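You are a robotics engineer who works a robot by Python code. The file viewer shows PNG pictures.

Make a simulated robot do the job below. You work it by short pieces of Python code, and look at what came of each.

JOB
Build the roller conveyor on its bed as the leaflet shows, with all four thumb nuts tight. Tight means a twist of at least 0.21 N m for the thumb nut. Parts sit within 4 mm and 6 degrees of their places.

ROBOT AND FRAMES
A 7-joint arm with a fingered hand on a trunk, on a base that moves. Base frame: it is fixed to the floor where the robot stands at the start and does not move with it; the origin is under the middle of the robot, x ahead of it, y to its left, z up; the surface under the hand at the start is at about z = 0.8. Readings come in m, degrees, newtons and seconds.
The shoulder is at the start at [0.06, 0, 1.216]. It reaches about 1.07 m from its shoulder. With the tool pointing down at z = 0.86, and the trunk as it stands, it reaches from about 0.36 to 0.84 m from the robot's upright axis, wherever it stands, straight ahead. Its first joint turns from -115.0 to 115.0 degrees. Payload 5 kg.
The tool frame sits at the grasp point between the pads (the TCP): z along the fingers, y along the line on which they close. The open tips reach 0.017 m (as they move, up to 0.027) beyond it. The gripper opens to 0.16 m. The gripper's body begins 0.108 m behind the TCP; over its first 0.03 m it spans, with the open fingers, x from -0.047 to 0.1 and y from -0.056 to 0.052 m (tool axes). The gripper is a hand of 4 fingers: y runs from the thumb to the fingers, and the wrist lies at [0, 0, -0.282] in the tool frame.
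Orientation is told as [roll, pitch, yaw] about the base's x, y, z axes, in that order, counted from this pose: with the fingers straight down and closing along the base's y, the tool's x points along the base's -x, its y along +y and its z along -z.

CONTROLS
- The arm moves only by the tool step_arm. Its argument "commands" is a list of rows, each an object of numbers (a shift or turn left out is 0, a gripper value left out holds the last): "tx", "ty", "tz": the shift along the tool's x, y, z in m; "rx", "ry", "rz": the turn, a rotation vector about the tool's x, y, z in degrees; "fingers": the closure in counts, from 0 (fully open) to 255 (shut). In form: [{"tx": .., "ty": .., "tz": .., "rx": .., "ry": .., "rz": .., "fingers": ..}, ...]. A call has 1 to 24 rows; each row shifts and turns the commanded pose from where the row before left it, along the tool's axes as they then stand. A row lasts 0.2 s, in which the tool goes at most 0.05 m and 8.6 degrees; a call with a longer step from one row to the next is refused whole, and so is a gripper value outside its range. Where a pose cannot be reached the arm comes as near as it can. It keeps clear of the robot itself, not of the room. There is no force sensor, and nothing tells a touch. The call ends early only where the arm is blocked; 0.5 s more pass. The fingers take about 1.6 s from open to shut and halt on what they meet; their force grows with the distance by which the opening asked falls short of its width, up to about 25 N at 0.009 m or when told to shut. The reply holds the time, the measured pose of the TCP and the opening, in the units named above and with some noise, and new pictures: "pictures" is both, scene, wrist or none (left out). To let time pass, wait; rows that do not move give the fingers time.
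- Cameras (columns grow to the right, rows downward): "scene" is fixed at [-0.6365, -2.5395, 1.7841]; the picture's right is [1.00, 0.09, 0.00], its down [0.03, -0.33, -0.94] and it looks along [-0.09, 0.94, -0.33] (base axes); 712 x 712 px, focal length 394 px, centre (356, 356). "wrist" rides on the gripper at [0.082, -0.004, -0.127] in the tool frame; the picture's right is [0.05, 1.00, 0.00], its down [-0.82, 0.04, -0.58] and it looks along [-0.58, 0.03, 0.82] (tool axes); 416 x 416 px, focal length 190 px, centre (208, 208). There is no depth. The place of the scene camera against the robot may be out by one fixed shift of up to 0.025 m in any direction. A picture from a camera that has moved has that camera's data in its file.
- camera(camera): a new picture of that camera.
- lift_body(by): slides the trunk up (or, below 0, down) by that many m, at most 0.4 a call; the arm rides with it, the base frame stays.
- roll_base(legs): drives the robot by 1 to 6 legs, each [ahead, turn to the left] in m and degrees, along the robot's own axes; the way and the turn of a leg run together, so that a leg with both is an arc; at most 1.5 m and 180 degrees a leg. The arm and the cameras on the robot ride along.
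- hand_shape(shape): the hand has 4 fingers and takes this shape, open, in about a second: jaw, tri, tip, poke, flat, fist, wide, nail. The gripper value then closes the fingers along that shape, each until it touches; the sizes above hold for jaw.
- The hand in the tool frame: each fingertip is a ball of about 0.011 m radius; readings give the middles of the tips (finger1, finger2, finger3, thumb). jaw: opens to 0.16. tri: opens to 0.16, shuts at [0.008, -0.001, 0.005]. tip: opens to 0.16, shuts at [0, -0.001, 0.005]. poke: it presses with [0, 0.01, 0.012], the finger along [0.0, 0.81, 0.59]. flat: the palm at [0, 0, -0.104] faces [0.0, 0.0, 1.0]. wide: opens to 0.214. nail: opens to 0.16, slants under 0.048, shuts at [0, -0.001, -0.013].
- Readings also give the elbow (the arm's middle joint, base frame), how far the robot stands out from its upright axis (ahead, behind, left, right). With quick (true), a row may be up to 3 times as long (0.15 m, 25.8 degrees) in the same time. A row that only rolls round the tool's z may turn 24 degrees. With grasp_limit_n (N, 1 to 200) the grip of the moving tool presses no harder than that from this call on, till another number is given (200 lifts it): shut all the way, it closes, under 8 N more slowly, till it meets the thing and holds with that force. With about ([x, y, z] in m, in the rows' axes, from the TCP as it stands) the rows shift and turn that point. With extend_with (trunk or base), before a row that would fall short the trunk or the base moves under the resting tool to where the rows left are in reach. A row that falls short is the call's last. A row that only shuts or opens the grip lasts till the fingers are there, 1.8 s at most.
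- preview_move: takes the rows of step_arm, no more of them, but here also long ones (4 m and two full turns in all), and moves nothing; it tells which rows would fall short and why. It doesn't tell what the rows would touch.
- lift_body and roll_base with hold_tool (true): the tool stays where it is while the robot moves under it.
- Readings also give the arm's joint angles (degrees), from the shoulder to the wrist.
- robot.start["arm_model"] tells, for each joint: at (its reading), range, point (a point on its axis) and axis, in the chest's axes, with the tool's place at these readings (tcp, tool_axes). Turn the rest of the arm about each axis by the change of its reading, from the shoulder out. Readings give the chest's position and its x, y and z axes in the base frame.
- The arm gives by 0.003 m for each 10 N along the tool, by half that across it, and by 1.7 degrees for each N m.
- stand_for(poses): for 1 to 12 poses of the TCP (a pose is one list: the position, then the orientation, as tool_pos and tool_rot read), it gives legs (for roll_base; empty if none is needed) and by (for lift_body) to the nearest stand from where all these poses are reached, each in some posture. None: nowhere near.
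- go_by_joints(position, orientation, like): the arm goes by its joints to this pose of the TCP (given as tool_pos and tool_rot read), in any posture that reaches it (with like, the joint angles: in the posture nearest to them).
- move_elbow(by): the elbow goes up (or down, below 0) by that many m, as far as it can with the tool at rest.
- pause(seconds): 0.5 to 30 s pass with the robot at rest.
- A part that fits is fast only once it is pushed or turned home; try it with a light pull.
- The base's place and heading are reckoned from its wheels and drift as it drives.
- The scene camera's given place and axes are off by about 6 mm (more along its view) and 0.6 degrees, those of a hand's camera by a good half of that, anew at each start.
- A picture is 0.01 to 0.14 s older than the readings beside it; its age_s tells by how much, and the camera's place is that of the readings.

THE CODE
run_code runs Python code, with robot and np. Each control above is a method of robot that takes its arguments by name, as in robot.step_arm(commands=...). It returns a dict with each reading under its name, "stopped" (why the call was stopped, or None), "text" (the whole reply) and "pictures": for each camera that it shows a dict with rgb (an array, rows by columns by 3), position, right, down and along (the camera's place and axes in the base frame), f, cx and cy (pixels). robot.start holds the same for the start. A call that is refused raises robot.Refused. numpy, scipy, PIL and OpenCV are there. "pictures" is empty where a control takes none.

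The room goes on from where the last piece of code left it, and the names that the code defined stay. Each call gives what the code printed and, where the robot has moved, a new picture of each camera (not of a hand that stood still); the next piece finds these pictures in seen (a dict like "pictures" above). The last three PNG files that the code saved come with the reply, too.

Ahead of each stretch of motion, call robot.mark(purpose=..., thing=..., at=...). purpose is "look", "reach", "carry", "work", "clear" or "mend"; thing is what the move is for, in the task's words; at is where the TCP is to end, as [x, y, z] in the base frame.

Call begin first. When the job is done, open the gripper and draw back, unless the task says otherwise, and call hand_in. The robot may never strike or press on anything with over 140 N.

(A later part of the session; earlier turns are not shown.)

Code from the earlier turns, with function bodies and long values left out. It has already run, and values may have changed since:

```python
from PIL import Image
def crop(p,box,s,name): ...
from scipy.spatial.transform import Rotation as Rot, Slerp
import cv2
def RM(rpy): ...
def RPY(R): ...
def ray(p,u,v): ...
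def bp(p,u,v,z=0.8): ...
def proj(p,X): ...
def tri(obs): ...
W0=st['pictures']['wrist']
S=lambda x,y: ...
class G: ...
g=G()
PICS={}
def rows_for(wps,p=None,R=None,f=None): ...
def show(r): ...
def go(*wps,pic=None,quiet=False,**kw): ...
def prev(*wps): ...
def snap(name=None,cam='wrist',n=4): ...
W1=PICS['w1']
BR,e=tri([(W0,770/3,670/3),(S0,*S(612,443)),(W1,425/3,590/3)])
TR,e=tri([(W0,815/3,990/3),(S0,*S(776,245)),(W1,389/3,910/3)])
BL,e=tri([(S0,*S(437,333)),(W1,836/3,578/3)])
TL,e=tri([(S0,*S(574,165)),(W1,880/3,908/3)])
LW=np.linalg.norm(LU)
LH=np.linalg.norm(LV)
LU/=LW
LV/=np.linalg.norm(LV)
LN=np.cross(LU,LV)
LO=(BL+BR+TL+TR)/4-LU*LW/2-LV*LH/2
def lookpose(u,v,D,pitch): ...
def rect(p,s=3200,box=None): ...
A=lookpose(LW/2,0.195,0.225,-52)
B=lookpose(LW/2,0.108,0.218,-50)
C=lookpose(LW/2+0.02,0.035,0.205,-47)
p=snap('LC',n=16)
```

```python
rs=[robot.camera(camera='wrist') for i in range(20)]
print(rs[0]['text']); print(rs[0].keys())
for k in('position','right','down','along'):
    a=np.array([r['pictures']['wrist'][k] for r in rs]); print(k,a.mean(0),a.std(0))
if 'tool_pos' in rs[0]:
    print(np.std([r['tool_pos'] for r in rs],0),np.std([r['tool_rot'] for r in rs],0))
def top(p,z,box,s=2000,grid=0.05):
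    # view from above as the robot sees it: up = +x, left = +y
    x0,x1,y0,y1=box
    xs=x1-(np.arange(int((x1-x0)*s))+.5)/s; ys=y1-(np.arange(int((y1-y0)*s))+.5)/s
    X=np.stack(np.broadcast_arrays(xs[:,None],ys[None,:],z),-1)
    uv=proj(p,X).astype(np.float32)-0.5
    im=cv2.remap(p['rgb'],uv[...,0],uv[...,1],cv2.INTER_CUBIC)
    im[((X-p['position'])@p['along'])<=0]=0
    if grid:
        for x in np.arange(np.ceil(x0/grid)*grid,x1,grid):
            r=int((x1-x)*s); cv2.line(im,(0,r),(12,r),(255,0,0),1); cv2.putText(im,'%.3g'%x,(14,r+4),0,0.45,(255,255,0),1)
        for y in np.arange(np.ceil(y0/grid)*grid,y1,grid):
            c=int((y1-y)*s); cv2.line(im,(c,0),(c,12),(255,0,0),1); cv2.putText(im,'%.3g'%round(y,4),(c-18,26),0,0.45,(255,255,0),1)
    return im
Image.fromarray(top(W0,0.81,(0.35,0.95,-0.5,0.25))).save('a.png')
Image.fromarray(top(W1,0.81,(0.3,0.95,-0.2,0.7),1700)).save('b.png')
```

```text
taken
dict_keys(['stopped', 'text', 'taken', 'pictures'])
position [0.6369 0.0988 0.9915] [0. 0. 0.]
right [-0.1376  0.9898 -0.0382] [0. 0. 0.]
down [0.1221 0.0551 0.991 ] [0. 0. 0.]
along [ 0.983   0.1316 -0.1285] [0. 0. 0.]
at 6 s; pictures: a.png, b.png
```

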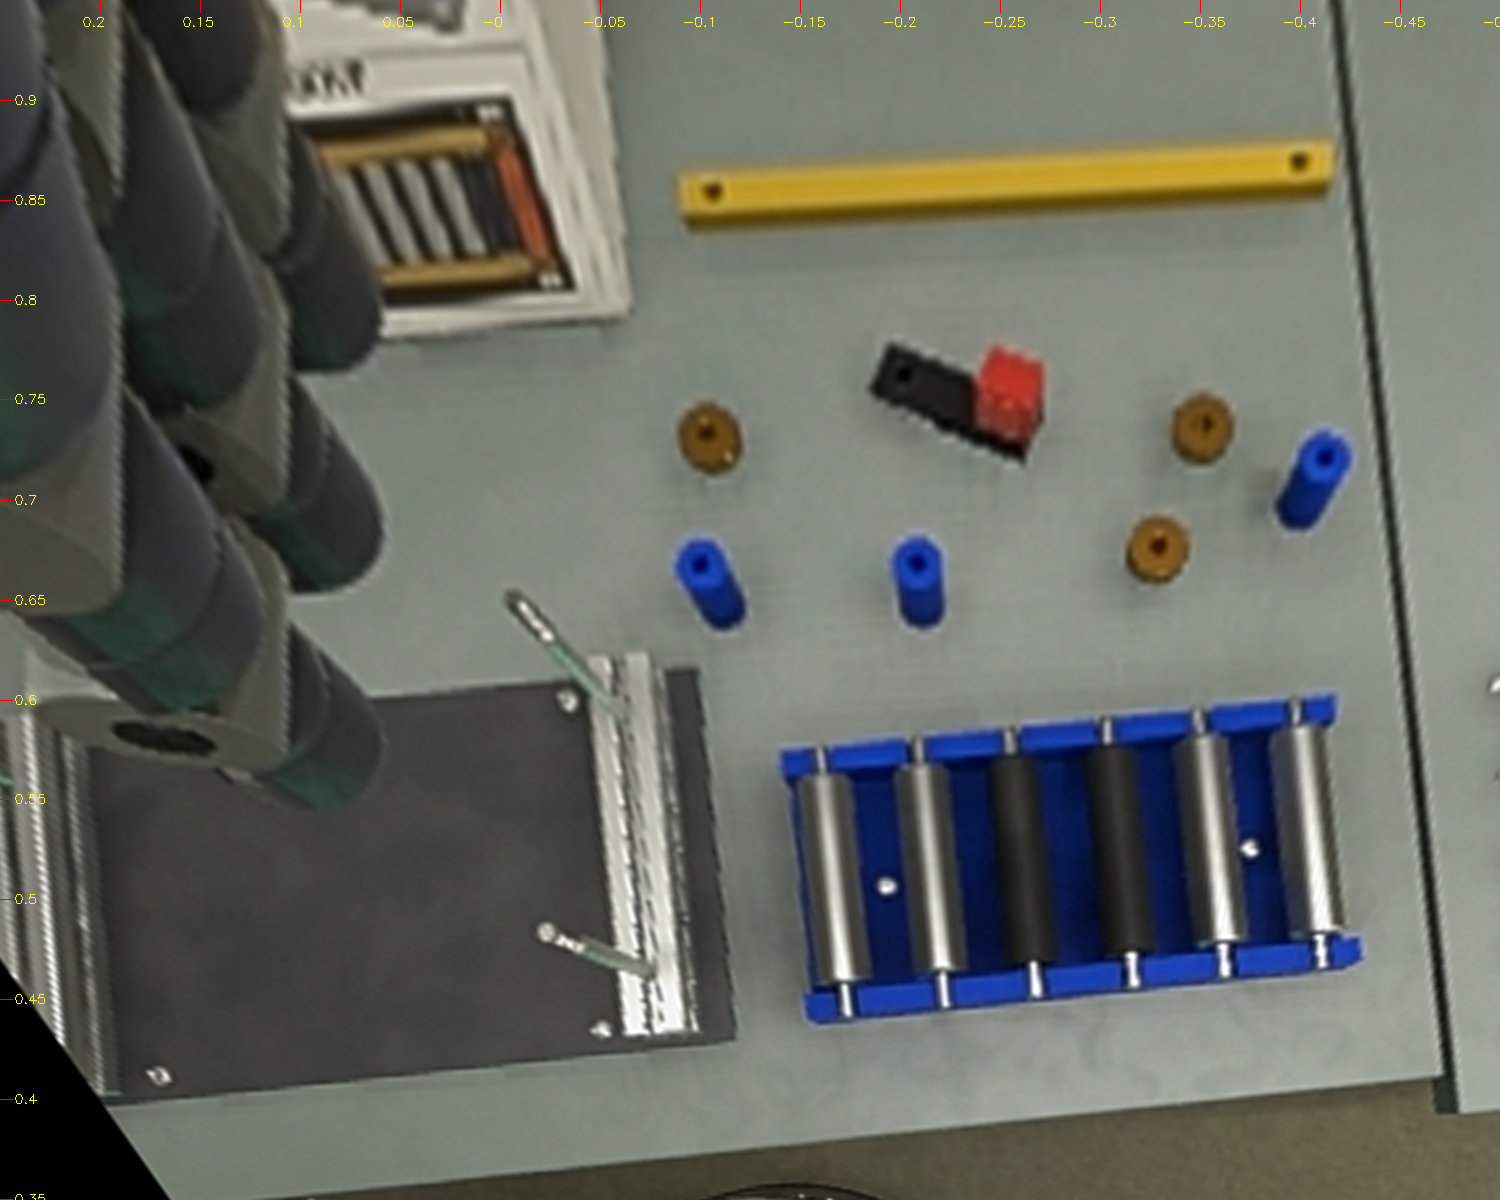

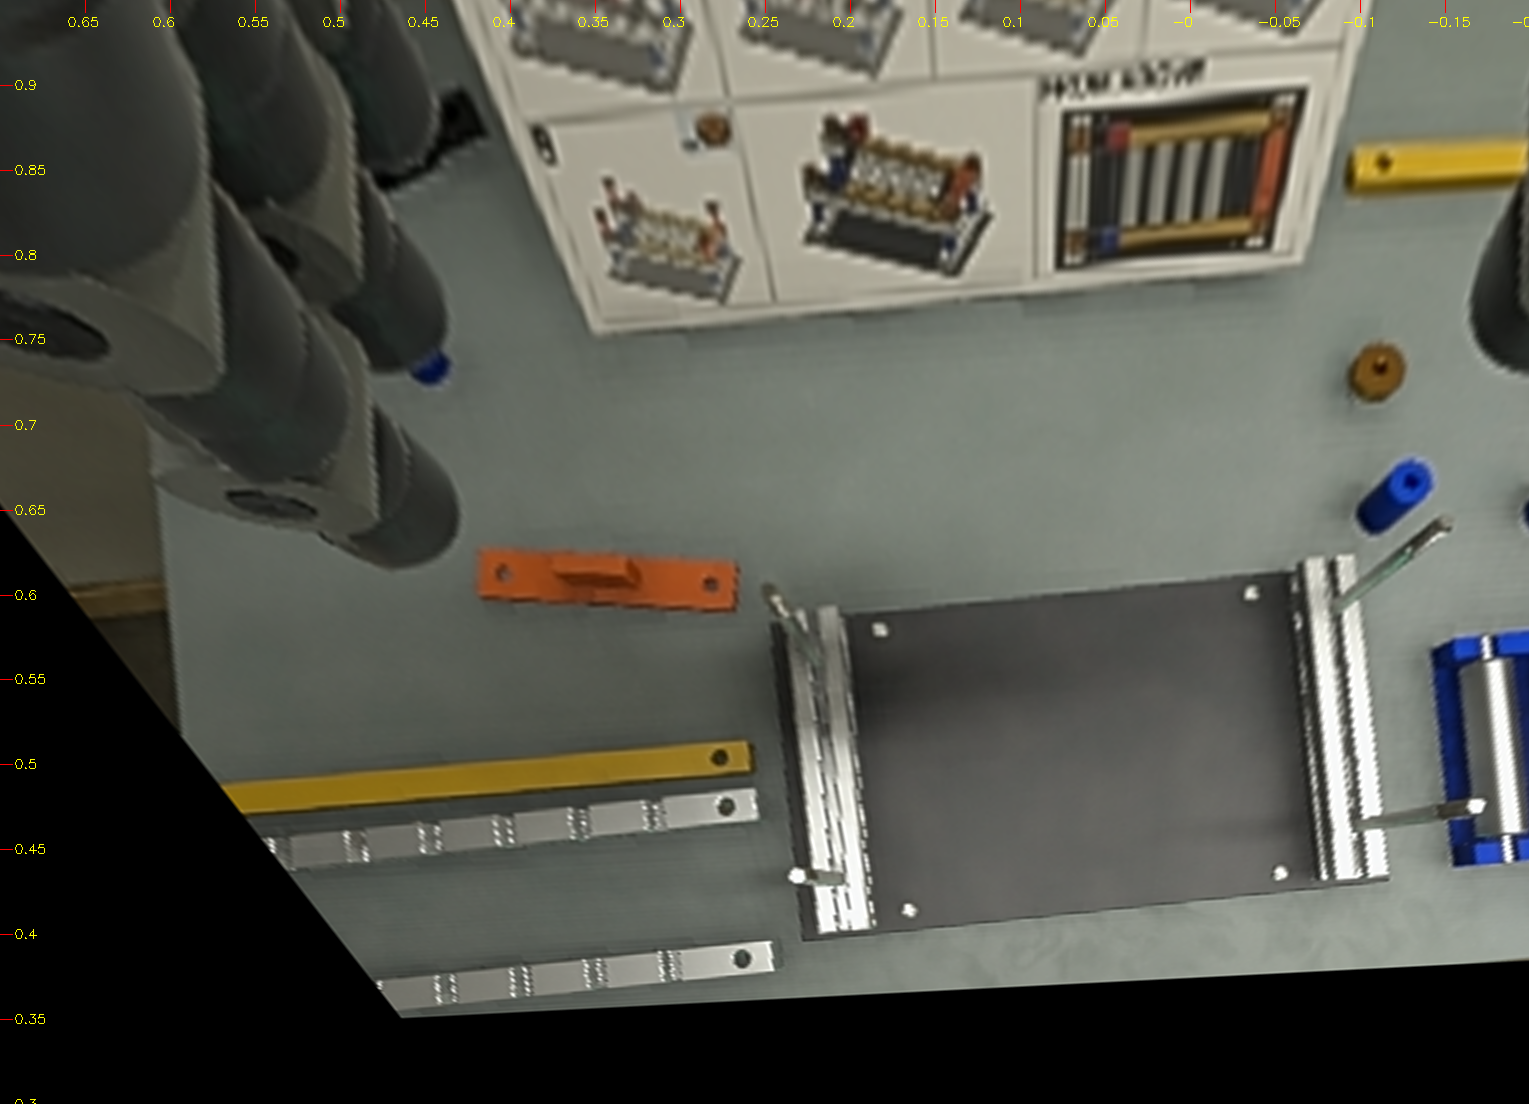

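```python
def camR(p): return np.stack([p['right'],p['down'],p['along']],1)
for p,pos,rot in [(W0,[0.4818,-0.2418,1.165],[0,-0.1,0.1]),(W1,[0.521,0.1305,1.1615],[-0.3,-5.0,0.2]),(PICS['LA'],[0.8329,0.1443,1.1179],[0.0,-52.3,6.3]),(PICS['LB'],[0.8031,0.1412,1.0357],[0.2,-50.3,5.8]),(PICS['LC'],[0.7841,0.1192,0.9654],[0.1,-47.5,5.8])]:
    R=RM(rot); print(R.T@(p['position']-pos),Rot.from_matrix(R.T@camR(p)).as_rotvec(degrees=True))
print(repr(rs[0]['pictures']['wrist']['position'].tolist()),rs[5]['pictures']['wrist']['right'].tolist())
a=np.array([r['pictures']['wrist']['rgb'] for r in rs]).astype(float); print(a.std(0).mean())
print(g.last['text'])
print([x for x in dir(robot) if not x.startswith('_')])
print({k:v for k,v in seen['wrist'].items() if k!='rgb'})
```

```text
[ 0.0815 -0.0049 -0.128 ] [-28.0369 -26.5796  84.1444]
[ 0.0821 -0.0052 -0.1271] [-28.0789 -26.873   84.1133]
[ 0.081  -0.0048 -0.1277] [-27.9632 -26.6521  84.0388]
[ 0.0802 -0.0051 -0.128 ] [-28.0929 -26.8277  84.0389]
[ 0.0811 -0.0052 -0.1271] [-28.0383 -26.621   83.9876]
[0.6369, 0.0988, 0.9915] [-0.1376, 0.9898, -0.0382]
4.304776400873485
clock: 6.2
tool_pos: [0.7841, 0.1192, 0.9654]
tool_rot: [0.1, -47.5, 5.8]
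opening: 0.1599
shape: jaw
fingertips: [[0.0305, 0.0895, 0.0063], [0.0, 0.0907, 0.0053], [-0.0298, 0.0897, 0.0054], [-0.0005, -0.0918, 0.0041]]
joint angles: [-29.8, 45.5, -23.8, 106.5, -16.3, -20.8, -47.4]
elbow: [0.3283, 0.1354, 1.4615]
joints allow a turn about the tool's z of: [360.0, -230.0]
trunk travel left (down, up): [-0.825, 0.165]
robot x, y, heading: [0.001, 0.0, -0.2]
stands out: [0.817, 0.302, 0.345, 0.345]
chest position: [0.0005, 0.0006, 1.2173]
chest axes: [[1.0, 0.0, 0.0], [0.0, 1.0, 0.0003], [0.0, -0.0003, 1.0]]
['Refused', 'start']
{'position': array([0.6369, 0.0988, 0.9915]), 'right': array([-0.1376,  0.9898, -0.0382]), 'down': array([0.1221, 0.0551, 0.991 ]), 'along': array([ 0.983 ,  0.1316, -0.1285]), 'f': 190.4, 'cx': 208.0, 'cy': 208.0, 'age_s': 0.046}
at 6 s; pictures: none, as the robot has not moved
```

```python
MS=[]
def addM(p,r):
    R=RM(r['tool_rot']); MS.append(np.r_[R.T@(p['position']-np.array(r['tool_pos'])),Rot.from_matrix(R.T@camR(p)).as_rotvec(degrees=True)])
for p,pos,rot in [(W0,[0.4818,-0.2418,1.165],[0,-0.1,0.1]),(W1,[0.521,0.1305,1.1615],[-0.3,-5.0,0.2]),(PICS['LA'],[0.8329,0.1443,1.1179],[0.0,-52.3,6.3]),(PICS['LB'],[0.8031,0.1412,1.0357],[0.2,-50.3,5.8]),(PICS['LC'],[0.7841,0.1192,0.9654],[0.1,-47.5,5.8])]:
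    addM(p,dict(tool_pos=pos,tool_rot=rot))
def orth(M):
    u,s,vt=np.linalg.svd(M); return u@vt
def toolpose(p):
    m=np.mean(MS,0); R=orth(camR(p))@Rot.from_rotvec(m[3:],degrees=True).as_matrix().T
    return p['position']-R@m[:3],R
def look(name,n=8):
    p=snap(name,n=n); addM(p,g.last); P,R=toolpose(p); p['tips']=g.last['fingertips']; p['opening']=g.last['opening']
    print(name,'tool',P,RPY(R).round(2),'err mm',((P-g.p)*1000).round(1),'deg',Rot.from_matrix(R@g.R.T).as_rotvec(degrees=True).round(2))
    return p
def Y(yaw): return RM([0,0,yaw])
prev(dict(p=[0.56,0.14,1.06],R=Y(-84)),dict(p=[0.64,-0.13,1.02],R=Y(-174)),dict(p=[0.651,-0.212,0.84]))
robot.mark(purpose='reach',thing='spacer',at=[0.651,-0.212,0.835])
go(dict(p=[0.56,0.14,1.06],R=Y(-84)))
p=look('w2'); crop(p,(0,0,416,416),3,'a.png')
```

```text
every row is in reach
fingertips at the last pose, as now bent (base frame): [[0.691, -0.299, 0.834], [0.661, -0.302, 0.834], [0.632, -0.306, 0.834], [0.642, -0.121, 0.836]]
t 9.2 pos [0.5594, 0.1396, 1.0594] rot [0.1, -0.2, -84.3] open 0.1599 stop None | err mm [-0.6 -0.4 -0.6] deg [-0.2 -0.1 -0.3] J [-41.1, 25.8, -31.3, 105.9, -0.3, 61.7, -20.0]
w2 tool [0.5592 0.1383 1.0602] [  0.1   -0.17 -84.21] err mm [-0.8 -1.7  0.2] deg [-0.16 -0.12 -0.21]
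at 9 s; pictures: scene, wrist, a.png
```

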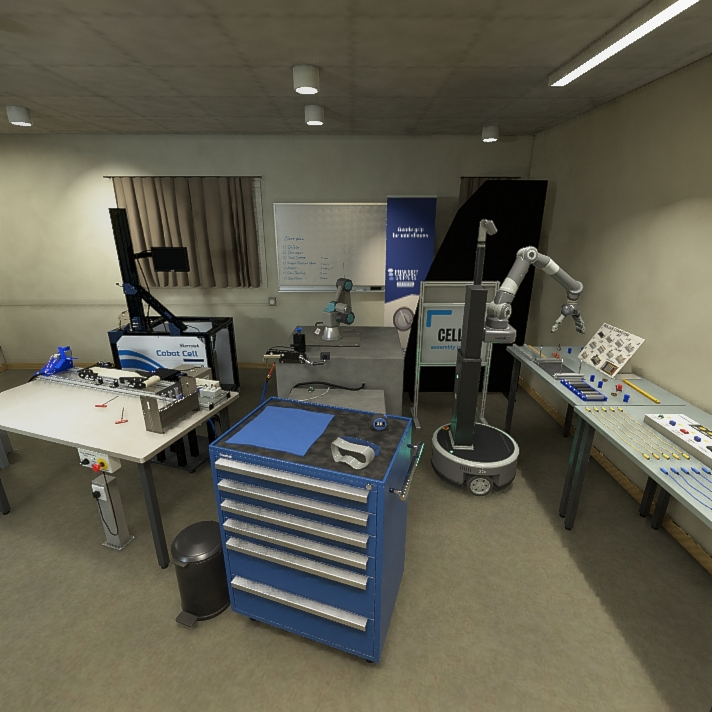

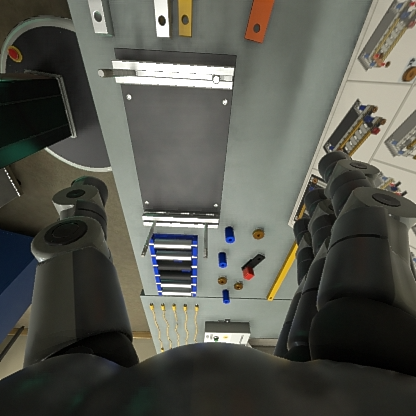

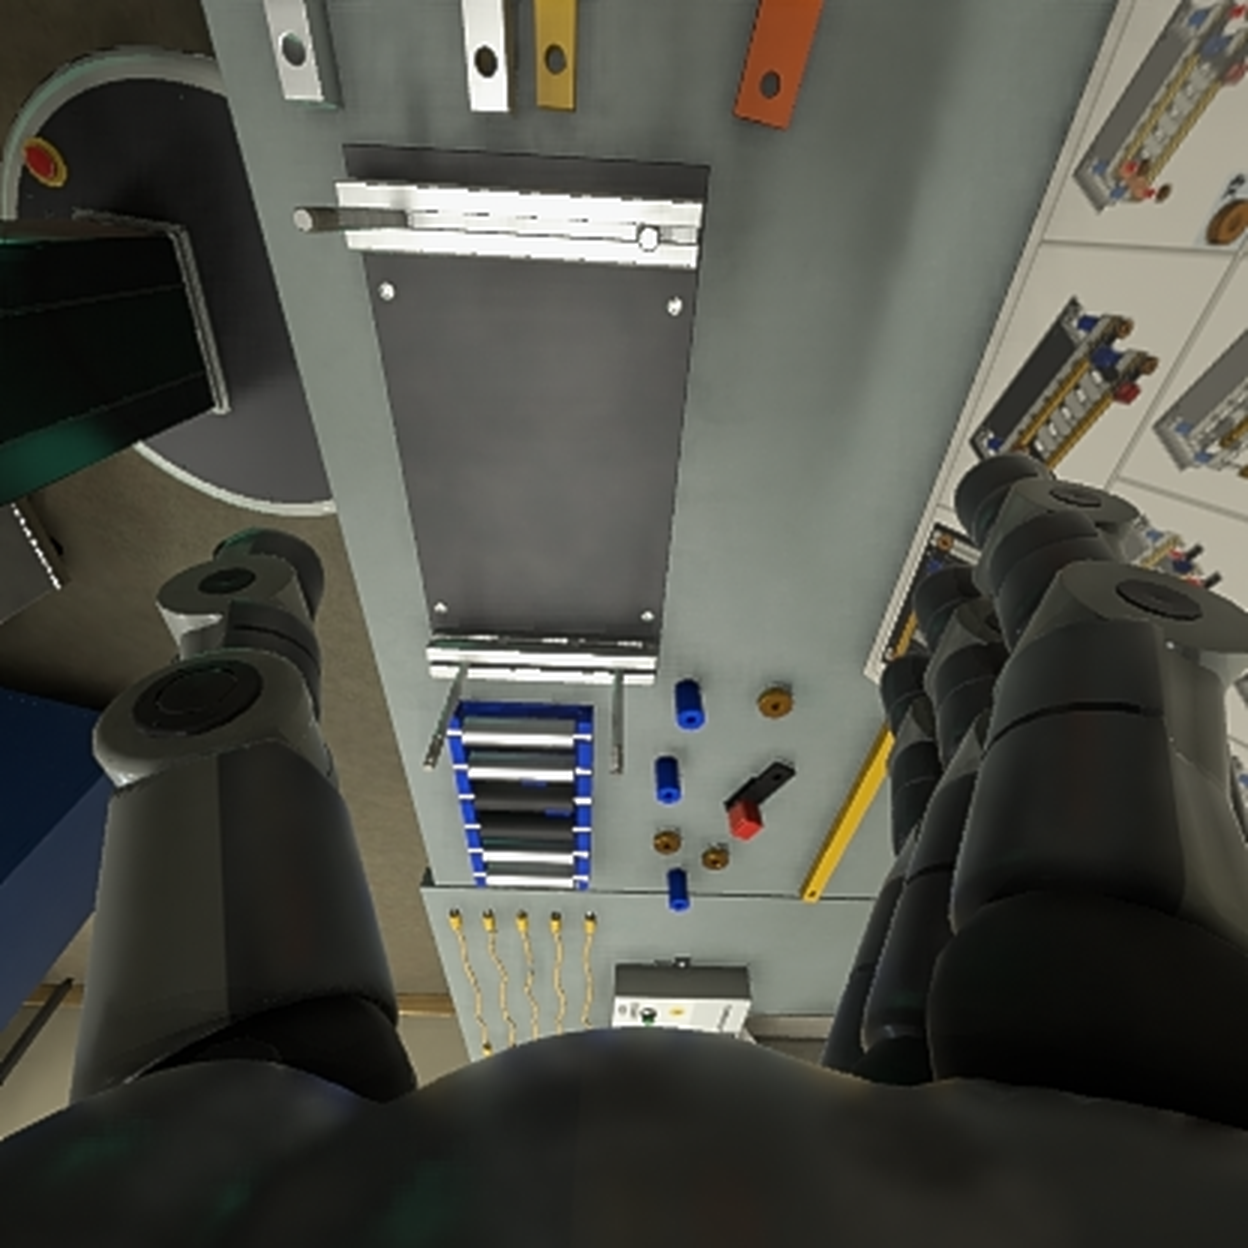

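```python
go(dict(p=[0.63,-0.15,1.0],R=Y(-174)))
p=look('w3'); crop(p,(0,0,416,416),3,'a.png')
```

```text
t 12.0 pos [0.6323, -0.1525, 1.0001] rot [-0.2, 0.0, -174.1] open 0.1599 stop None | err mm [ 2.3 -2.5  0.1] deg [ 0.2  0.  -0.1] J [-18.8, 47.6, -49.3, 92.7, 21.6, 69.7, 21.8]
w3 tool [ 0.6317 -0.153   0.9987] [  -0.12   -0.11 -174.14] err mm [ 1.7 -3.  -1.3] deg [ 0.1   0.12 -0.14]
at 12 s; pictures: scene, wrist, a.png
```

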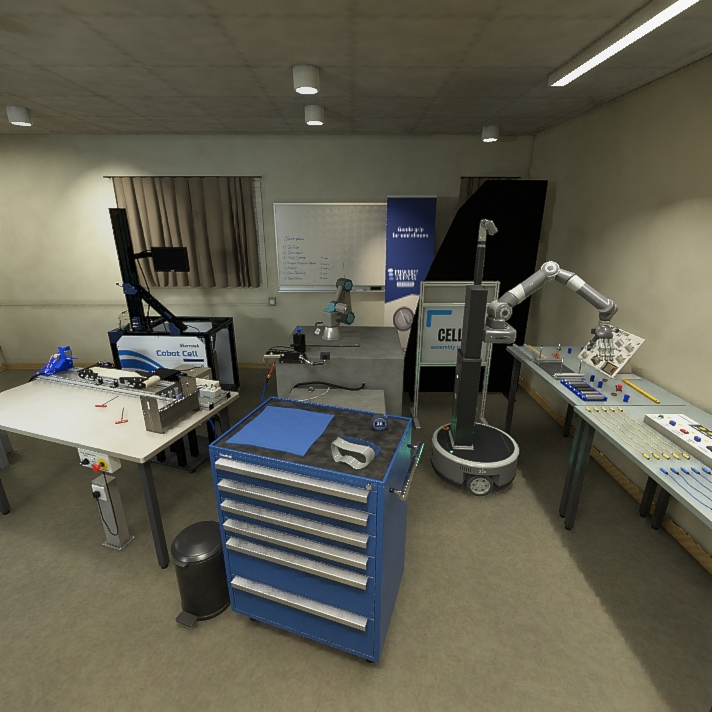

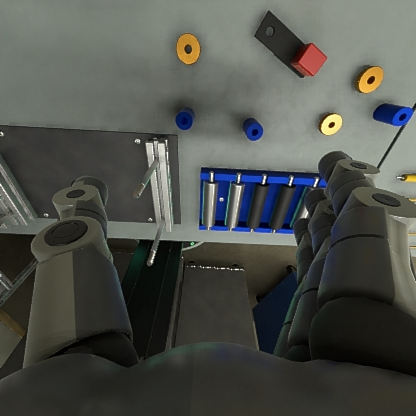

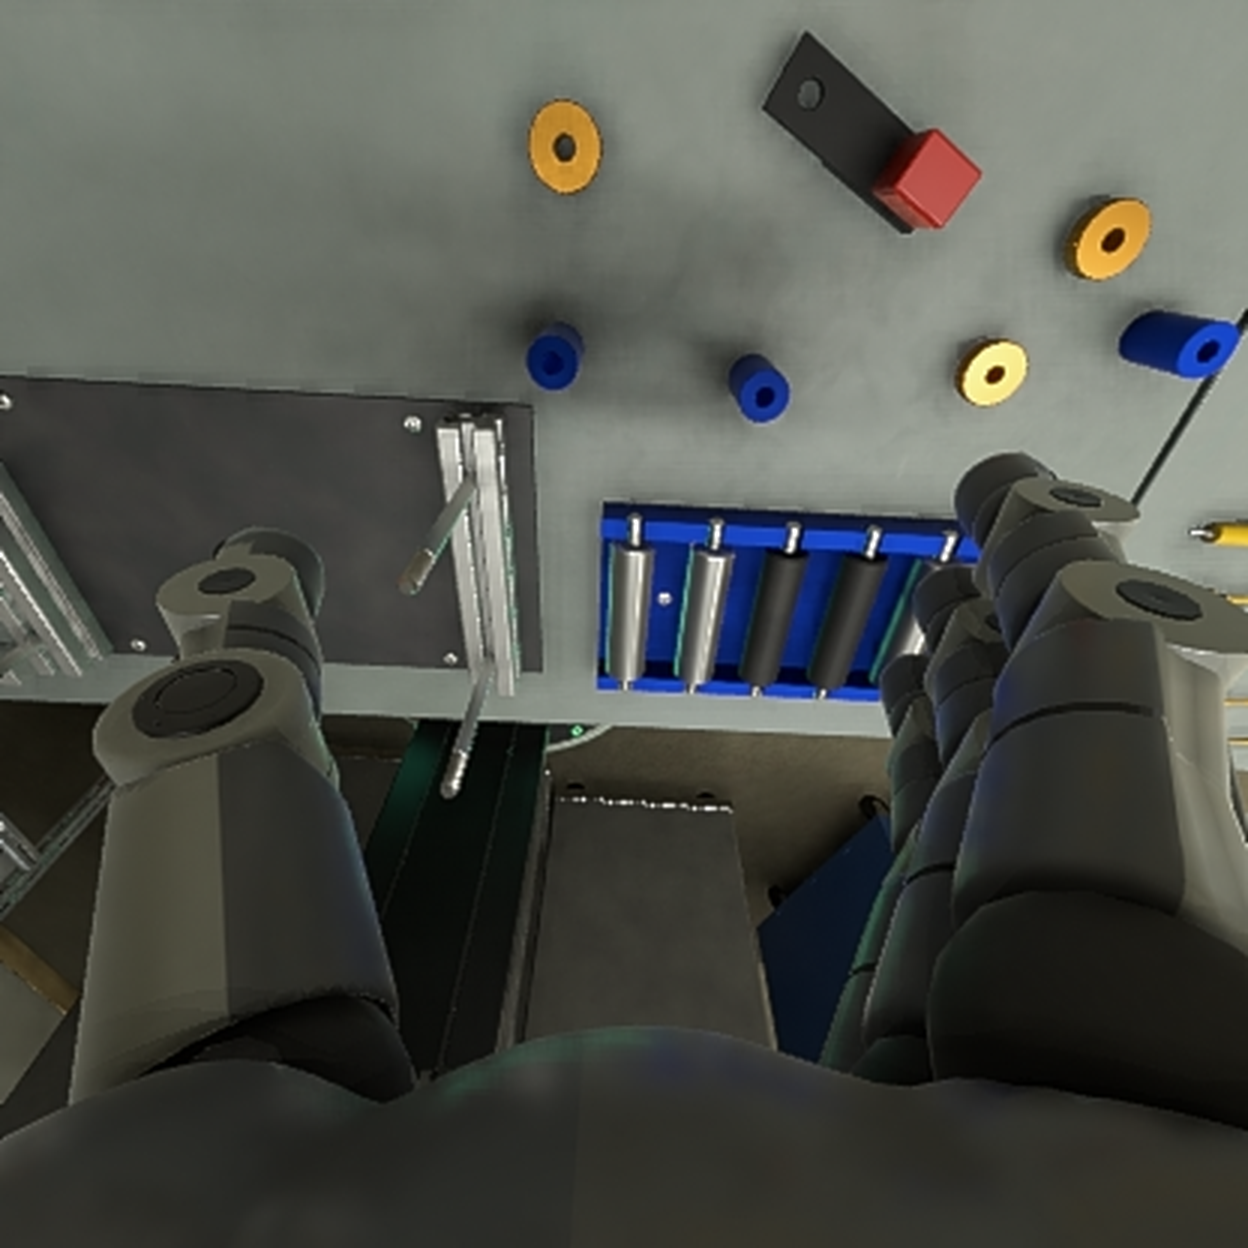

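```python
from scipy.optimize import least_squares
PICS['w0']=W0
g.cal=np.zeros(8)  # dt(cam frame), drot(deg, cam frame), df, unused
def cor(p,cal=None):
    cal=g.cal if cal is None else cal
    R=orth(camR(p)); q=dict(p); q['position']=p['position']+R@cal[:3]
    R=R@Rot.from_rotvec(cal[3:6],degrees=True).as_matrix()
    q['right'],q['down'],q['along']=R.T; q['f']=p['f']+cal[6]; return q
def C_(n): return cor(PICS[n])
OBS={}
def ob(feat,s=3,w=1.0,**kw):
    for k,(u,v) in kw.items(): OBS.setdefault(feat,{})[k]=(u/s,v/s,w)
ob('scNR',w0=(886,295),w1=(348,136),w2=(440,608),w3=(450,658))
ob('scFR',w0=(847,505),w1=(421,402),w2=(647,616),w3=(413,424))
ob('scNL',w0=(1197,277),w1=(698,114),w2=(386,291),w3=(139,645))
ob('scFL',w1=(691,391),w2=(674,306))
ob('r1h',w1=(870,61),w2=(293,47)); ob('r2h',w1=(841,243),w2=(485,61)); ob('y1h',w1=(835,291),w2=(556,59)); ob('oh',w1=(806,430),w2=(770,85))
ob('y2a',w0=(723,708),w1=(393,631)); ob('y2b',w0=(469,707),w1=(126,629),w2=(812,893))
ob('nutA',w0=(744,622),w1=(367,536),w2=(775,705),w3=(565,147))
ob('nutB',w0=(523,564),w1=(100,468),w2=(667,844),w3=(995,374))
ob('nutC',w0=(503,615),w1=(109,526),w2=(715,860),w3=(1113,239))
ob('spA',w0=(760,567),w1=(328,470),w2=(691,719),w3=(552,362))
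ob('spB',w0=(648,563),w1=(207,465),w2=(669,794),w3=(764,397))
ob('spC',w0=(443,600),w1=(12,504),w2=(680,903),w3=(1207,349))
ob('stNR',w0=(900,368),w1=(190,201),w2=(429,766),w3=(449,792))
ob('stFR',w0=(857,553),w1=(298,440),w2=(616,769),w3=(409,585))
ob('stNL',w1=(796,163),w2=(303,218)); ob('stFL',w1=(765,421),w2=(648,237))
ob('bedNR',w0=(800,283),w1=(245,121),w3=(543,672)); ob('bedFR',w0=(775,518),w3=(533,406)); ob('bedNL',w1=(806,82),w2=(344,145))
ob('trs',w0=(683,387),w3=(664,598))
FX={}
def BA(freef=False,verbose=True,fix=False):
    names=[k for k in OBS if len(OBS[k])>=2]
    X0=[tri([(C_(n),u,v) for n,(u,v,w) in OBS[k].items()])[0] for k in names]
    def res(x):
        cal=x[:8] if not fix else g.cal; cams={n:cor(PICS[n],cal) for n in {n for k in names for n in OBS[k]}}
        out=[]
        for i,k in enumerate(names):
            for n,(u,v,w) in OBS[k].items(): out+=list((proj(cams[n],x[8+3*i:11+3*i])-[u,v])*w/0.3)
        out+=list(x[:3]/0.003)+list(x[3:6]/0.4)+[x[6]/(2 if freef else 0.02),x[7]]
        return np.array(out)
    s=least_squares(res,np.r_[g.cal,np.ravel(X0)],loss='soft_l1',x_scale=np.r_[[.001]*3,[.1]*3,1,1,[.001]*(3*len(names))])
    if not fix: g.cal=s.x[:8]
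    cov=np.linalg.inv(s.jac.T@s.jac); sd=np.sqrt(np.diag(cov))
    print('cal',g.cal[:3]*1000,g.cal[3:7],'sd',sd[:3]*1000,sd[3:7],'rms',np.sqrt(np.mean(s.fun[:-8]**2))*0.3)
    for i,k in enumerate(names):
        FX[k]=s.x[8+3*i:11+3*i]
        if verbose is True or (verbose and any(k.startswith(v) for v in verbose)): print(k,FX[k],(sd[8+3*i:11+3*i]*1000).round(1),{n:np.round(proj(C_(n),FX[k])-[u,v],1).tolist() for n,(u,v,w) in OBS[k].items()})
BA()
```

```text
cal [ 1.3144  2.1558 -1.1947] [-0.3158 -0.4587 -0.0443 -0.0003] sd [0.4618 1.7962 2.401 ] [0.0692 0.0573 0.0464 0.02  ] rms 0.24097839512356845
scNR [ 0.4387 -0.0548  0.8145] [0.4 0.4 3.2] {'w0': [0.1, -0.1], 'w1': [-0.1, 0.1], 'w2': [0.3, -0.4], 'w3': [0.1, 0.4]}
scFR [ 0.6023 -0.0388  0.8146] [0.4 0.4 3.2] {'w0': [-0.2, -0.0], 'w1': [0.0, -0.3], 'w2': [0.2, 0.1], 'w3': [-0.1, -0.0]}
scNL [0.4169 0.1625 0.8153] [0.6 0.6 3.2] {'w0': [-0.3, 0.0], 'w1': [-0.4, -0.7], 'w2': [0.6, -0.2], 'w3': [-0.7, 0.3]}
scFL [0.5795 0.1795 0.8222] [0.8 0.6 4.7] {'w1': [0.4, -0.2], 'w2': [0.1, 0.2]}
r1h [0.392  0.2547 0.8382] [0.6 0.5 3.1] {'w1': [0.8, -0.0], 'w2': [0.1, 0.2]}
r2h [0.476  0.2627 0.839 ] [0.5 0.5 3.4] {'w1': [0.3, -0.0], 'w2': [0.1, 0.1]}
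y1h [0.5055 0.2699 0.826 ] [0.4 0.6 3.6] {'w1': [-0.1, 0.0], 'w2': [-0.0, -0.0]}
oh [0.6057 0.2764 0.8225] [0.8 0.7 4.4] {'w1': [0.1, -0.0], 'w2': [0.0, 0.0]}
y2a [ 0.8522 -0.1134  0.8198] [1.8 0.8 3.5] {'w0': [-0.0, 0.1], 'w1': [0.0, -0.1]}
y2b [ 0.8648 -0.4031  0.8222] [1.9 1.6 3.8] {'w0': [-0.1, 0.2], 'w1': [0.8, -0.3], 'w2': [-0.1, 0.4]}
nutA [ 0.7294 -0.1109  0.822 ] [0.4 0.4 3.2] {'w0': [-0.1, -0.1], 'w1': [0.0, -0.2], 'w2': [0.3, 0.2], 'w3': [-0.0, -0.0]}
nutB [ 0.6743 -0.3314  0.8213] [0.4 0.7 3.2] {'w0': [-0.1, -0.0], 'w1': [-0.1, 0.1], 'w2': [-0.2, 0.0], 'w3': [-0.1, -0.1]}
nutC [ 0.7342 -0.3543  0.8208] [0.4 0.9 3.3] {'w0': [0.1, -0.2], 'w1': [0.4, 0.0], 'w2': [-0.1, 0.1], 'w3': [0.1, 0.1]}
spA [ 0.6515 -0.1144  0.8472] [0.4 0.4 3.2] {'w0': [-0.2, 0.0], 'w1': [0.2, 0.1], 'w2': [-0.0, -0.0], 'w3': [0.0, 0.1]}
spB [ 0.6519 -0.2139  0.8477] [0.4 0.5 3.2] {'w0': [0.2, -0.1], 'w1': [-0.1, -0.1], 'w2': [-0.2, 0.1], 'w3': [0.0, -0.2]}
spC [ 0.7013 -0.4035  0.8467] [0.4 1.  3.2] {'w0': [0.0, -0.3], 'w1': [0.0, 0.6], 'w2': [-0.4, -0.0], 'w3': [0.0, -0.0]}
stNR [ 0.4638 -0.0875  0.9446] [0.3 0.3 3. ] {'w0': [-0.2, -0.1], 'w1': [-0.0, 0.1], 'w2': [-0.1, -0.0], 'w3': [-0.1, 0.0]}
stFR [ 0.584  -0.0753  0.9417] [0.3 0.4 3.1] {'w0': [0.5, -0.0], 'w1': [0.1, 0.1], 'w2': [-0.1, 0.1], 'w3': [0.2, -0.0]}
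stNL [0.4355 0.1999 0.9469] [0.4 0.4 3. ] {'w1': [0.0, -0.0], 'w2': [0.0, 0.0]}
stFL [0.5553 0.2121 0.9427] [0.5 0.4 3.4] {'w1': [0.3, -0.1], 'w2': [0.1, 0.1]}
bedNR [ 0.4345 -0.1189  0.8115] [0.4 0.6 3.2] {'w0': [-0.2, -0.1], 'w1': [-0.1, 0.0], 'w3': [-0.7, -0.1]}
bedFR [ 0.6203 -0.102   0.8103] [0.5 0.7 3.4] {'w0': [-1.2, 0.0], 'w3': [-0.2, 0.0]}
bedNL [0.4009 0.2246 0.8157] [0.6 0.5 3.3] {'w1': [-0.3, 0.1], 'w2': [-0.1, -0.2]}
trs [ 0.5105 -0.1955  0.8105] [0.5 0.5 3.3] {'w0': [0.1, -0.0], 'w3': [0.1, -0.0]}
at 12 s; pictures: none, as the robot has not moved
```

```python
from scipy.ndimage import gaussian_filter, map_coordinates
def patch(p,X,U,V,half,s):
    a=(np.arange(int(2*half*s))+.5)/s-half
    P=X+a[None,:,None]*U-a[:,None,None]*V
    uv=proj(p,P).astype(np.float32)-0.5
    return cv2.remap(p['rgb'].astype(np.float32),uv[...,0],uv[...,1],cv2.INTER_CUBIC),uv
# mask of the open hand
HM=np.zeros((416,416),np.uint8)
cv2.fillPoly(HM,[np.array([[0,370],[22,355],[28,235],[48,195],[70,170],[112,172],[118,260],[142,350],[210,336],[268,345],[290,215],[315,150],[355,145],[416,190],[416,416],[0,416]])],1)
def vis(uv):
    if uv.min()<1 or uv.max()>414: return False
    return not HM[uv[...,1].astype(int),uv[...,0].astype(int)].any()
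def lmatch():
    for k in [k for k in OBS if k.startswith('L_')]: del OBS[k]
    s=1500;half=0.028
    for u in np.arange(0.045,0.39,0.045):
        for v in np.arange(0.04,0.27,0.043):
            X=LO+LU*u+LV*v; ps={}
            for n in ['LC','LB','LA','w1','w2','w0']:
                im,uv=patch(C_(n),X,LU,LV,half,s)
                if vis(uv): ps[n]=gaussian_filter(im.mean(2),2.5 if n[0]=='L' else 1.5)
            if len(ps)<2 or list(ps)[0][0]!='L': continue
            ref=list(ps)[0]; o={ref:(*proj(C_(ref),X),1.5)}
            for n in list(ps)[1:]:
                m=14; T=ps[ref][m:-m,m:-m]
                cc=cv2.matchTemplate(ps[n],T,cv2.TM_CCOEFF_NORMED); j,i=np.unravel_index(cc.argmax(),cc.shape)
                if cc.max()<0.88 or min(i,j)==0 or max(i,j)==2*m: continue
                di=(cc[j,i-1]-cc[j,i+1])/(2*(cc[j,i-1]-2*cc[j,i]+cc[j,i+1])); dj=(cc[j-1,i]-cc[j+1,i])/(2*(cc[j-1,i]-2*cc[j,i]+cc[j+1,i]))
                o[n]=(*proj(C_(n),X+LU*(i+di-m)/s-LV*(j+dj-m)/s),1.5)
            if len(o)>=3: OBS['L_%d_%d'%(u*1000,v*1000)]=o
    print(sum(k.startswith('L_') for k in OBS))
def replane():
    global LO,LU,LV,LN
    P=np.array([FX[k] for k in OBS if k.startswith('L_')]); c=P.mean(0); n=np.linalg.svd(P-c)[2][2]; n*=np.sign(n@LN)
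    print('plane rms',np.std((P-c)@n),n)
    LO=LO-n*((LO-c)@n); LN=n; LU=LU-n*(LU@n); LU/=np.linalg.norm(LU); LV=np.cross(LN,LU)
lmatch(); BA(verbose=False); replane(); lmatch(); BA(verbose=['L_','st']); replane()
def camtool():
    m=np.mean(MS,0); R=Rot.from_rotvec(m[3:],degrees=True).as_matrix()
    return cor(dict(position=m[:3],right=R[:,0],down=R[:,1],along=R[:,2],f=190.4,cx=208.,cy=208.))
def drawballs(p,tips,box,s,name,r=0.011):
    ct=camtool(); im=np.array(Image.fromarray(p['rgb']).crop(box).resize((int((box[2]-box[0])*s),int((box[3]-box[1])*s)),Image.LANCZOS))
    for t in tips:
        d=np.array(t)-ct['position']; D=np.linalg.norm(d); d/=D; a=np.cross(d,[1,0,0]); a/=np.linalg.norm(a); b=np.cross(d,a)
        th=np.linspace(0,2*np.pi,40); P=np.array(t)+r*1.003*(np.cos(th)[:,None]*a+np.sin(th)[:,None]*b)
        for q in (proj(ct,P)-box[:2])*s: cv2.circle(im,(int(q[0]),int(q[1])),1,(255,0,0),-1)
    Image.fromarray(im).save(name)
print(camtool()['position'])
drawballs(PICS['LA'],[[0.0302,0.0898,0.0063],[0,0.0898,0.0063],[-0.0302,0.0898,0.0063],[-0.0005,-0.0918,0.0041]],(40,130,380,270),4.5,'a.png')
```

```text
3
cal [ 1.5453 -0.296   2.8464] [-0.2467 -0.498   0.019  -0.0011] sd [0.4334 0.6834 0.3749] [0.0704 0.0519 0.0392 0.02  ] rms 0.27549045794137894
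plane rms 1.5277764068443134e-17 [-0.8469 -0.0659  0.5276]
15
cal [-0.1076  0.3401  3.4868] [-0.1017 -0.2988  0.0613 -0.0012] sd [0.3768 0.802  0.3739] [0.0639 0.0412 0.035  0.02  ] rms 0.33422566024440525
stNR [ 0.464  -0.0872  0.9392] [0.3 0.3 0.8] {'w0': [-0.1, 0.0], 'w1': [0.2, -0.1], 'w2': [0.1, 0.2], 'w3': [0.0, 0.1]}
stFR [ 0.5837 -0.0748  0.9367] [0.3 0.4 0.9] {'w0': [0.8, -0.0], 'w1': [0.2, 0.0], 'w2': [0.0, 0.2], 'w3': [0.2, -0.0]}
stNL [0.4358 0.1995 0.9435] [0.4 0.3 1.4] {'w1': [0.2, -0.0], 'w2': [0.0, 0.1]}
stFL [0.5547 0.2117 0.9401] [0.4 0.4 2.5] {'w1': [0.6, -0.2], 'w2': [0.1, 0.2]}
L_135_40 [0.7905 0.2101 0.8484] [0.7 0.4 0.9] {'LC': [0.0, -0.0], 'w1': [0.0, -0.4], 'w2': [0.3, 0.2]}
L_135_211 [0.8759 0.2159 0.9967] [0.9 0.4 0.8] {'LB': [0.0, 0.0], 'LA': [-0.0, 0.0], 'w1': [0.0, -0.2]}
L_135_254 [0.897  0.2176 1.0326] [1.  0.5 0.7] {'LB': [0.0, 0.0], 'LA': [-0.1, 0.0], 'w1': [0.1, -0.2]}
L_180_125 [0.8401 0.1685 0.9223] [0.9 0.4 0.8] {'LC': [-0.5, 0.0], 'LB': [0.2, -0.0], 'w1': [0.1, -0.1]}
L_180_168 [0.8622 0.1704 0.9592] [1.  0.4 0.7] {'LC': [-0.5, 0.1], 'LB': [0.1, -0.1], 'w1': [0.2, -0.0]}
L_180_211 [0.8825 0.1717 0.996 ] [0.8 0.3 0.7] {'LC': [-0.5, 0.2], 'LB': [0.1, -0.3], 'LA': [0.0, 0.1], 'w1': [0.2, -0.1]}
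L_180_254 [0.9028 0.1731 1.0319] [0.8 0.3 0.6] {'LC': [-0.5, 0.2], 'LB': [0.1, -0.4], 'LA': [0.0, 0.1], 'w1': [0.2, -0.2]}
L_224_125 [0.8447 0.1234 0.9223] [0.9 0.3 0.8] {'LC': [-0.5, 0.0], 'LB': [0.2, -0.1], 'w1': [0.1, 0.0]}
L_224_168 [0.8666 0.1252 0.9594] [1.1 0.4 0.7] {'LC': [-0.6, 0.1], 'LB': [0.2, -0.1], 'w1': [0.2, 0.1]}
L_224_211 [0.8869 0.1271 0.9962] [0.8 0.3 0.7] {'LC': [-0.6, 0.2], 'LB': [0.1, -0.4], 'LA': [-0.0, 0.1], 'w1': [0.2, -0.1]}
L_224_254 [0.9071 0.129  1.0322] [0.8 0.3 0.6] {'LC': [-0.5, 0.1], 'LB': [0.1, -0.3], 'LA': [-0.0, 0.1], 'w1': [0.2, -0.1]}
L_269_125 [0.8494 0.0776 0.9224] [1.  0.4 0.8] {'LC': [-0.8, 0.1], 'LB': [0.2, -0.1], 'w1': [0.1, 0.0]}
L_269_168 [0.8711 0.0799 0.9596] [1.1 0.4 0.7] {'LC': [-0.7, 0.1], 'LB': [0.2, -0.1], 'w1': [0.2, 0.1]}
L_269_211 [0.8915 0.0824 0.9965] [0.7 0.3 0.7] {'LC': [-0.6, 0.1], 'LB': [0.1, -0.3], 'LA': [0.0, 0.1], 'w1': [0.3, -0.0]}
L_269_254 [0.9121 0.0845 1.0326] [0.8 0.3 0.6] {'LC': [-0.6, 0.1], 'LB': [0.2, -0.3], 'LA': [-0.0, 0.1], 'w1': [0.3, -0.0]}
plane rms 0.0006785785437857885 [-0.861  -0.0989  0.4989]
[ 0.0786 -0.0051 -0.1248]
at 12 s; pictures: a.png
```

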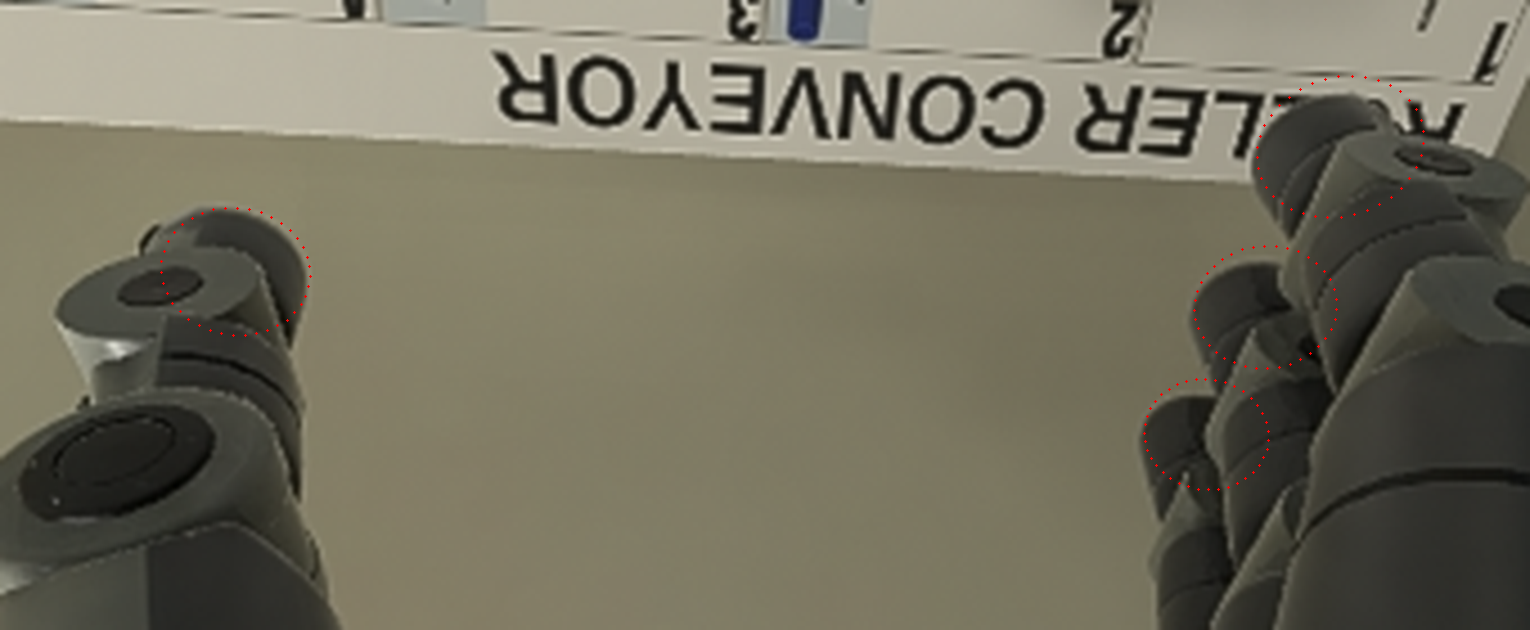

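```python
out=[]
for i in range(5):
    r=robot.pause(seconds=0.5); g.last=r
    p=snap(n=4); addM(p,r); out.append(p)
    sh=cv2.phaseCorrelate(PICS['w3']['rgb'][:150].mean(2),p['rgb'][:150].mean(2))[0]
    print(r['clock'],r['tool_pos'],r['tool_rot'],p['position'],p['along'],p['right'],np.round(sh,2),r['joint angles'])
print(PICS['w3']['position'],PICS['w3']['along'])
print(np.mean(MS,0),np.std(MS,0))
```

```text
12.5 [0.632, -0.1522, 1.0002] [-0.1, 0.0, -173.9] [ 0.7128 -0.1398  1.1264] [-0.5707 -0.0906 -0.8162] [ 0.1565 -0.9876  0.0002] [-0.32  0.2 ] [-18.9, 47.6, -49.3, 92.8, 21.6, 69.5, 21.7]
13.0 [0.632, -0.1523, 1.0002] [-0.1, 0.0, -173.9] [ 0.7128 -0.1398  1.1264] [-0.5706 -0.0909 -0.8162] [ 0.1569 -0.9876  0.0003] [-0.36  0.29] [-18.9, 47.5, -49.3, 92.8, 21.6, 69.5, 21.7]
13.5 [0.632, -0.1523, 1.0002] [-0.1, 0.0, -173.9] [ 0.7128 -0.1398  1.1264] [-0.5706 -0.0909 -0.8162] [ 0.1569 -0.9876  0.0003] [-0.37  0.31] [-18.9, 47.5, -49.3, 92.8, 21.6, 69.5, 21.7]
14.0 [0.632, -0.1523, 1.0002] [-0.1, 0.0, -173.9] [ 0.7128 -0.1398  1.1264] [-0.5706 -0.0909 -0.8161] [ 0.1569 -0.9876  0.0003] [-0.36  0.29] [-18.9, 47.5, -49.3, 92.8, 21.6, 69.5, 21.7]
14.5 [0.632, -0.1523, 1.0002] [-0.1, 0.0, -173.9] [ 0.7128 -0.1398  1.1264] [-0.5706 -0.0909 -0.8162] [ 0.1569 -0.9876  0.0003] [-0.35  0.29] [-18.9, 47.5, -49.3, 92.8, 21.6, 69.5, 21.7]
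[ 0.7119 -0.1399  1.126 ] [-0.5716 -0.0863 -0.816 ]
[  0.0812  -0.0046  -0.1269 -28.1396 -26.6907  84.0802] [0.0007 0.0005 0.0009 0.103  0.0805 0.0555]
at 15 s; pictures: scene, wrist
```

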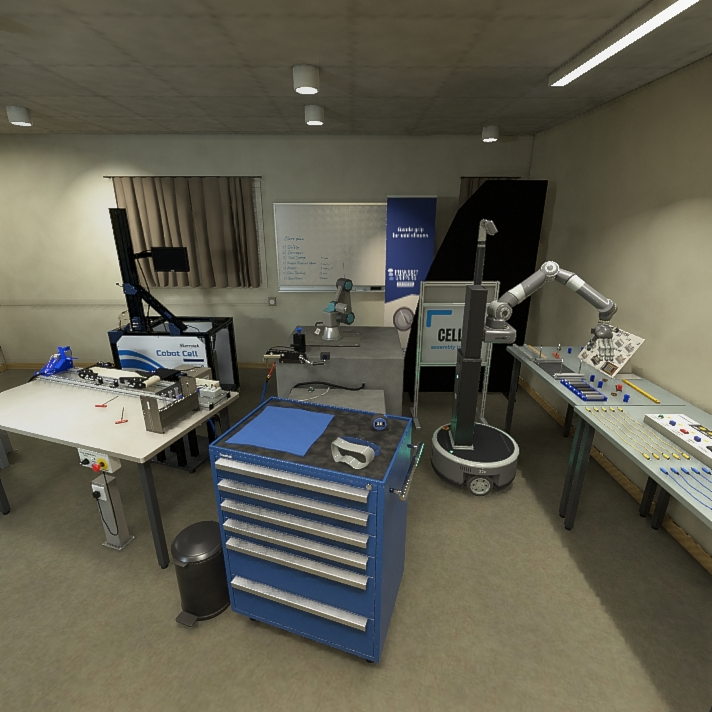

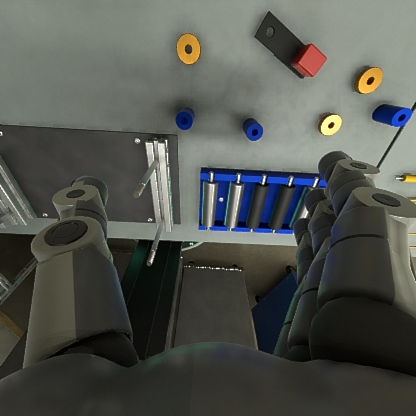

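```python
p=look('w3b',n=12)
def shift_at(a,b,uv,h=16):
    u,v=int(uv[0]),int(uv[1]); A=a['rgb'][v-h:v+h,u-h:u+h].astype(np.float32).mean(2); B=b['rgb'][v-h:v+h,u-h:u+h].astype(np.float32).mean(2)
    M=np.eye(2,3,dtype=np.float32); cv2.findTransformECC(A,B,M,cv2.MOTION_TRANSLATION,(3,100,1e-6),None,3); return M[:,2]
for k in ['nutA','nutB','nutC','spB','scFR','trs','scNR']:
    a=proj(C_('w3'),FX[k]);b=proj(C_('w3b'),FX[k]); print(k,(b-a).round(2),shift_at(PICS['w3'],p,a).round(2))
print(g.last['text'])
```

```text
w3b tool [ 0.6324 -0.153   0.9996] [  -0.02   -0.04 -173.91] err mm [ 2.4 -3.  -0.4] deg [0.01 0.04 0.09]
nutA [-0.65  0.96] [0.34 0.19]
nutB [-1.55  1.06] [-0.46  0.43]
nutC [-1.96  1.6 ] [-0.59  0.74]
spB [-1.02  0.81] [-0.09  0.08]
scFR [-0.75  0.34] [-0.17 -0.26]
trs [-0.93  0.35] [-0.27  0.14]
scNR [-0.89  0.2 ] [-0.34  0.16]
clock: 14.5
tool_pos: [0.632, -0.1523, 1.0002]
tool_rot: [-0.1, 0.0, -173.9]
opening: 0.1599
shape: jaw
fingertips: [[0.0305, 0.0895, 0.0063], [0.0, 0.0907, 0.0053], [-0.0298, 0.0897, 0.0054], [-0.0005, -0.0918, 0.0041]]
joint angles: [-18.9, 47.5, -49.3, 92.8, 21.6, 69.5, 21.7]
elbow: [0.3575, 0.0678, 1.4565]
trunk travel left (down, up): [-0.825, 0.165]
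robot x, y, heading: [0.001, 0.0, -0.2]
stands out: [0.738, 0.302, 0.345, 0.345]
chest position: [0.0002, 0.0002, 1.2145]
chest axes: [[1.0, 0.0, -0.0001], [0.0, 1.0, 0.0], [0.0001, 0.0, 1.0]]
at 15 s; pictures: none, as the robot has not moved
```

```python
robot.mark(purpose='reach',thing='spacer',at=[0.652,-0.2135,0.838])
r=robot.hand_shape(shape='tip'); g.last=r; print(r['fingertips'],r['opening'])
g.p=np.array([0.6322,-0.1526,0.9998])
def cnt(o): return float(round(255*(1-o/0.16),1))
r=go(dict(p=[0.652,-0.2135,0.90],R=Y(-174),f=cnt(0.05)),dict(n=2))
print(r['fingertips'])
p=look('w4'); crop(p,(0,0,416,416),3,'a.png')
```

```text
[[0.0306, 0.1232, -0.013], [0.0, 0.0907, 0.0053], [-0.0303, 0.1232, -0.0124], [0.0003, -0.0923, 0.0044]] 0.1599
t 16.9 pos [0.6486, -0.2136, 0.9016] rot [-0.1, 0.0, -173.9] open 0.0842 stop None | err mm [-3.4 -0.1  1.6] deg [0.1 0.  0.1] J [-7.7, 59.1, -43.0, 85.1, 28.6, 63.9, 17.7]
[[0.0306, 0.1232, -0.013], [0.0, 0.0452, 0.0055], [-0.0303, 0.1232, -0.0124], [-0.0001, -0.0614, 0.0035]]
w4 tool [ 0.6497 -0.215   0.9021] [  -0.02    0.02 -173.89] err mm [-2.3 -1.5  2.1] deg [ 0.02 -0.02  0.11]
at 17 s; pictures: scene, wrist, a.png
```

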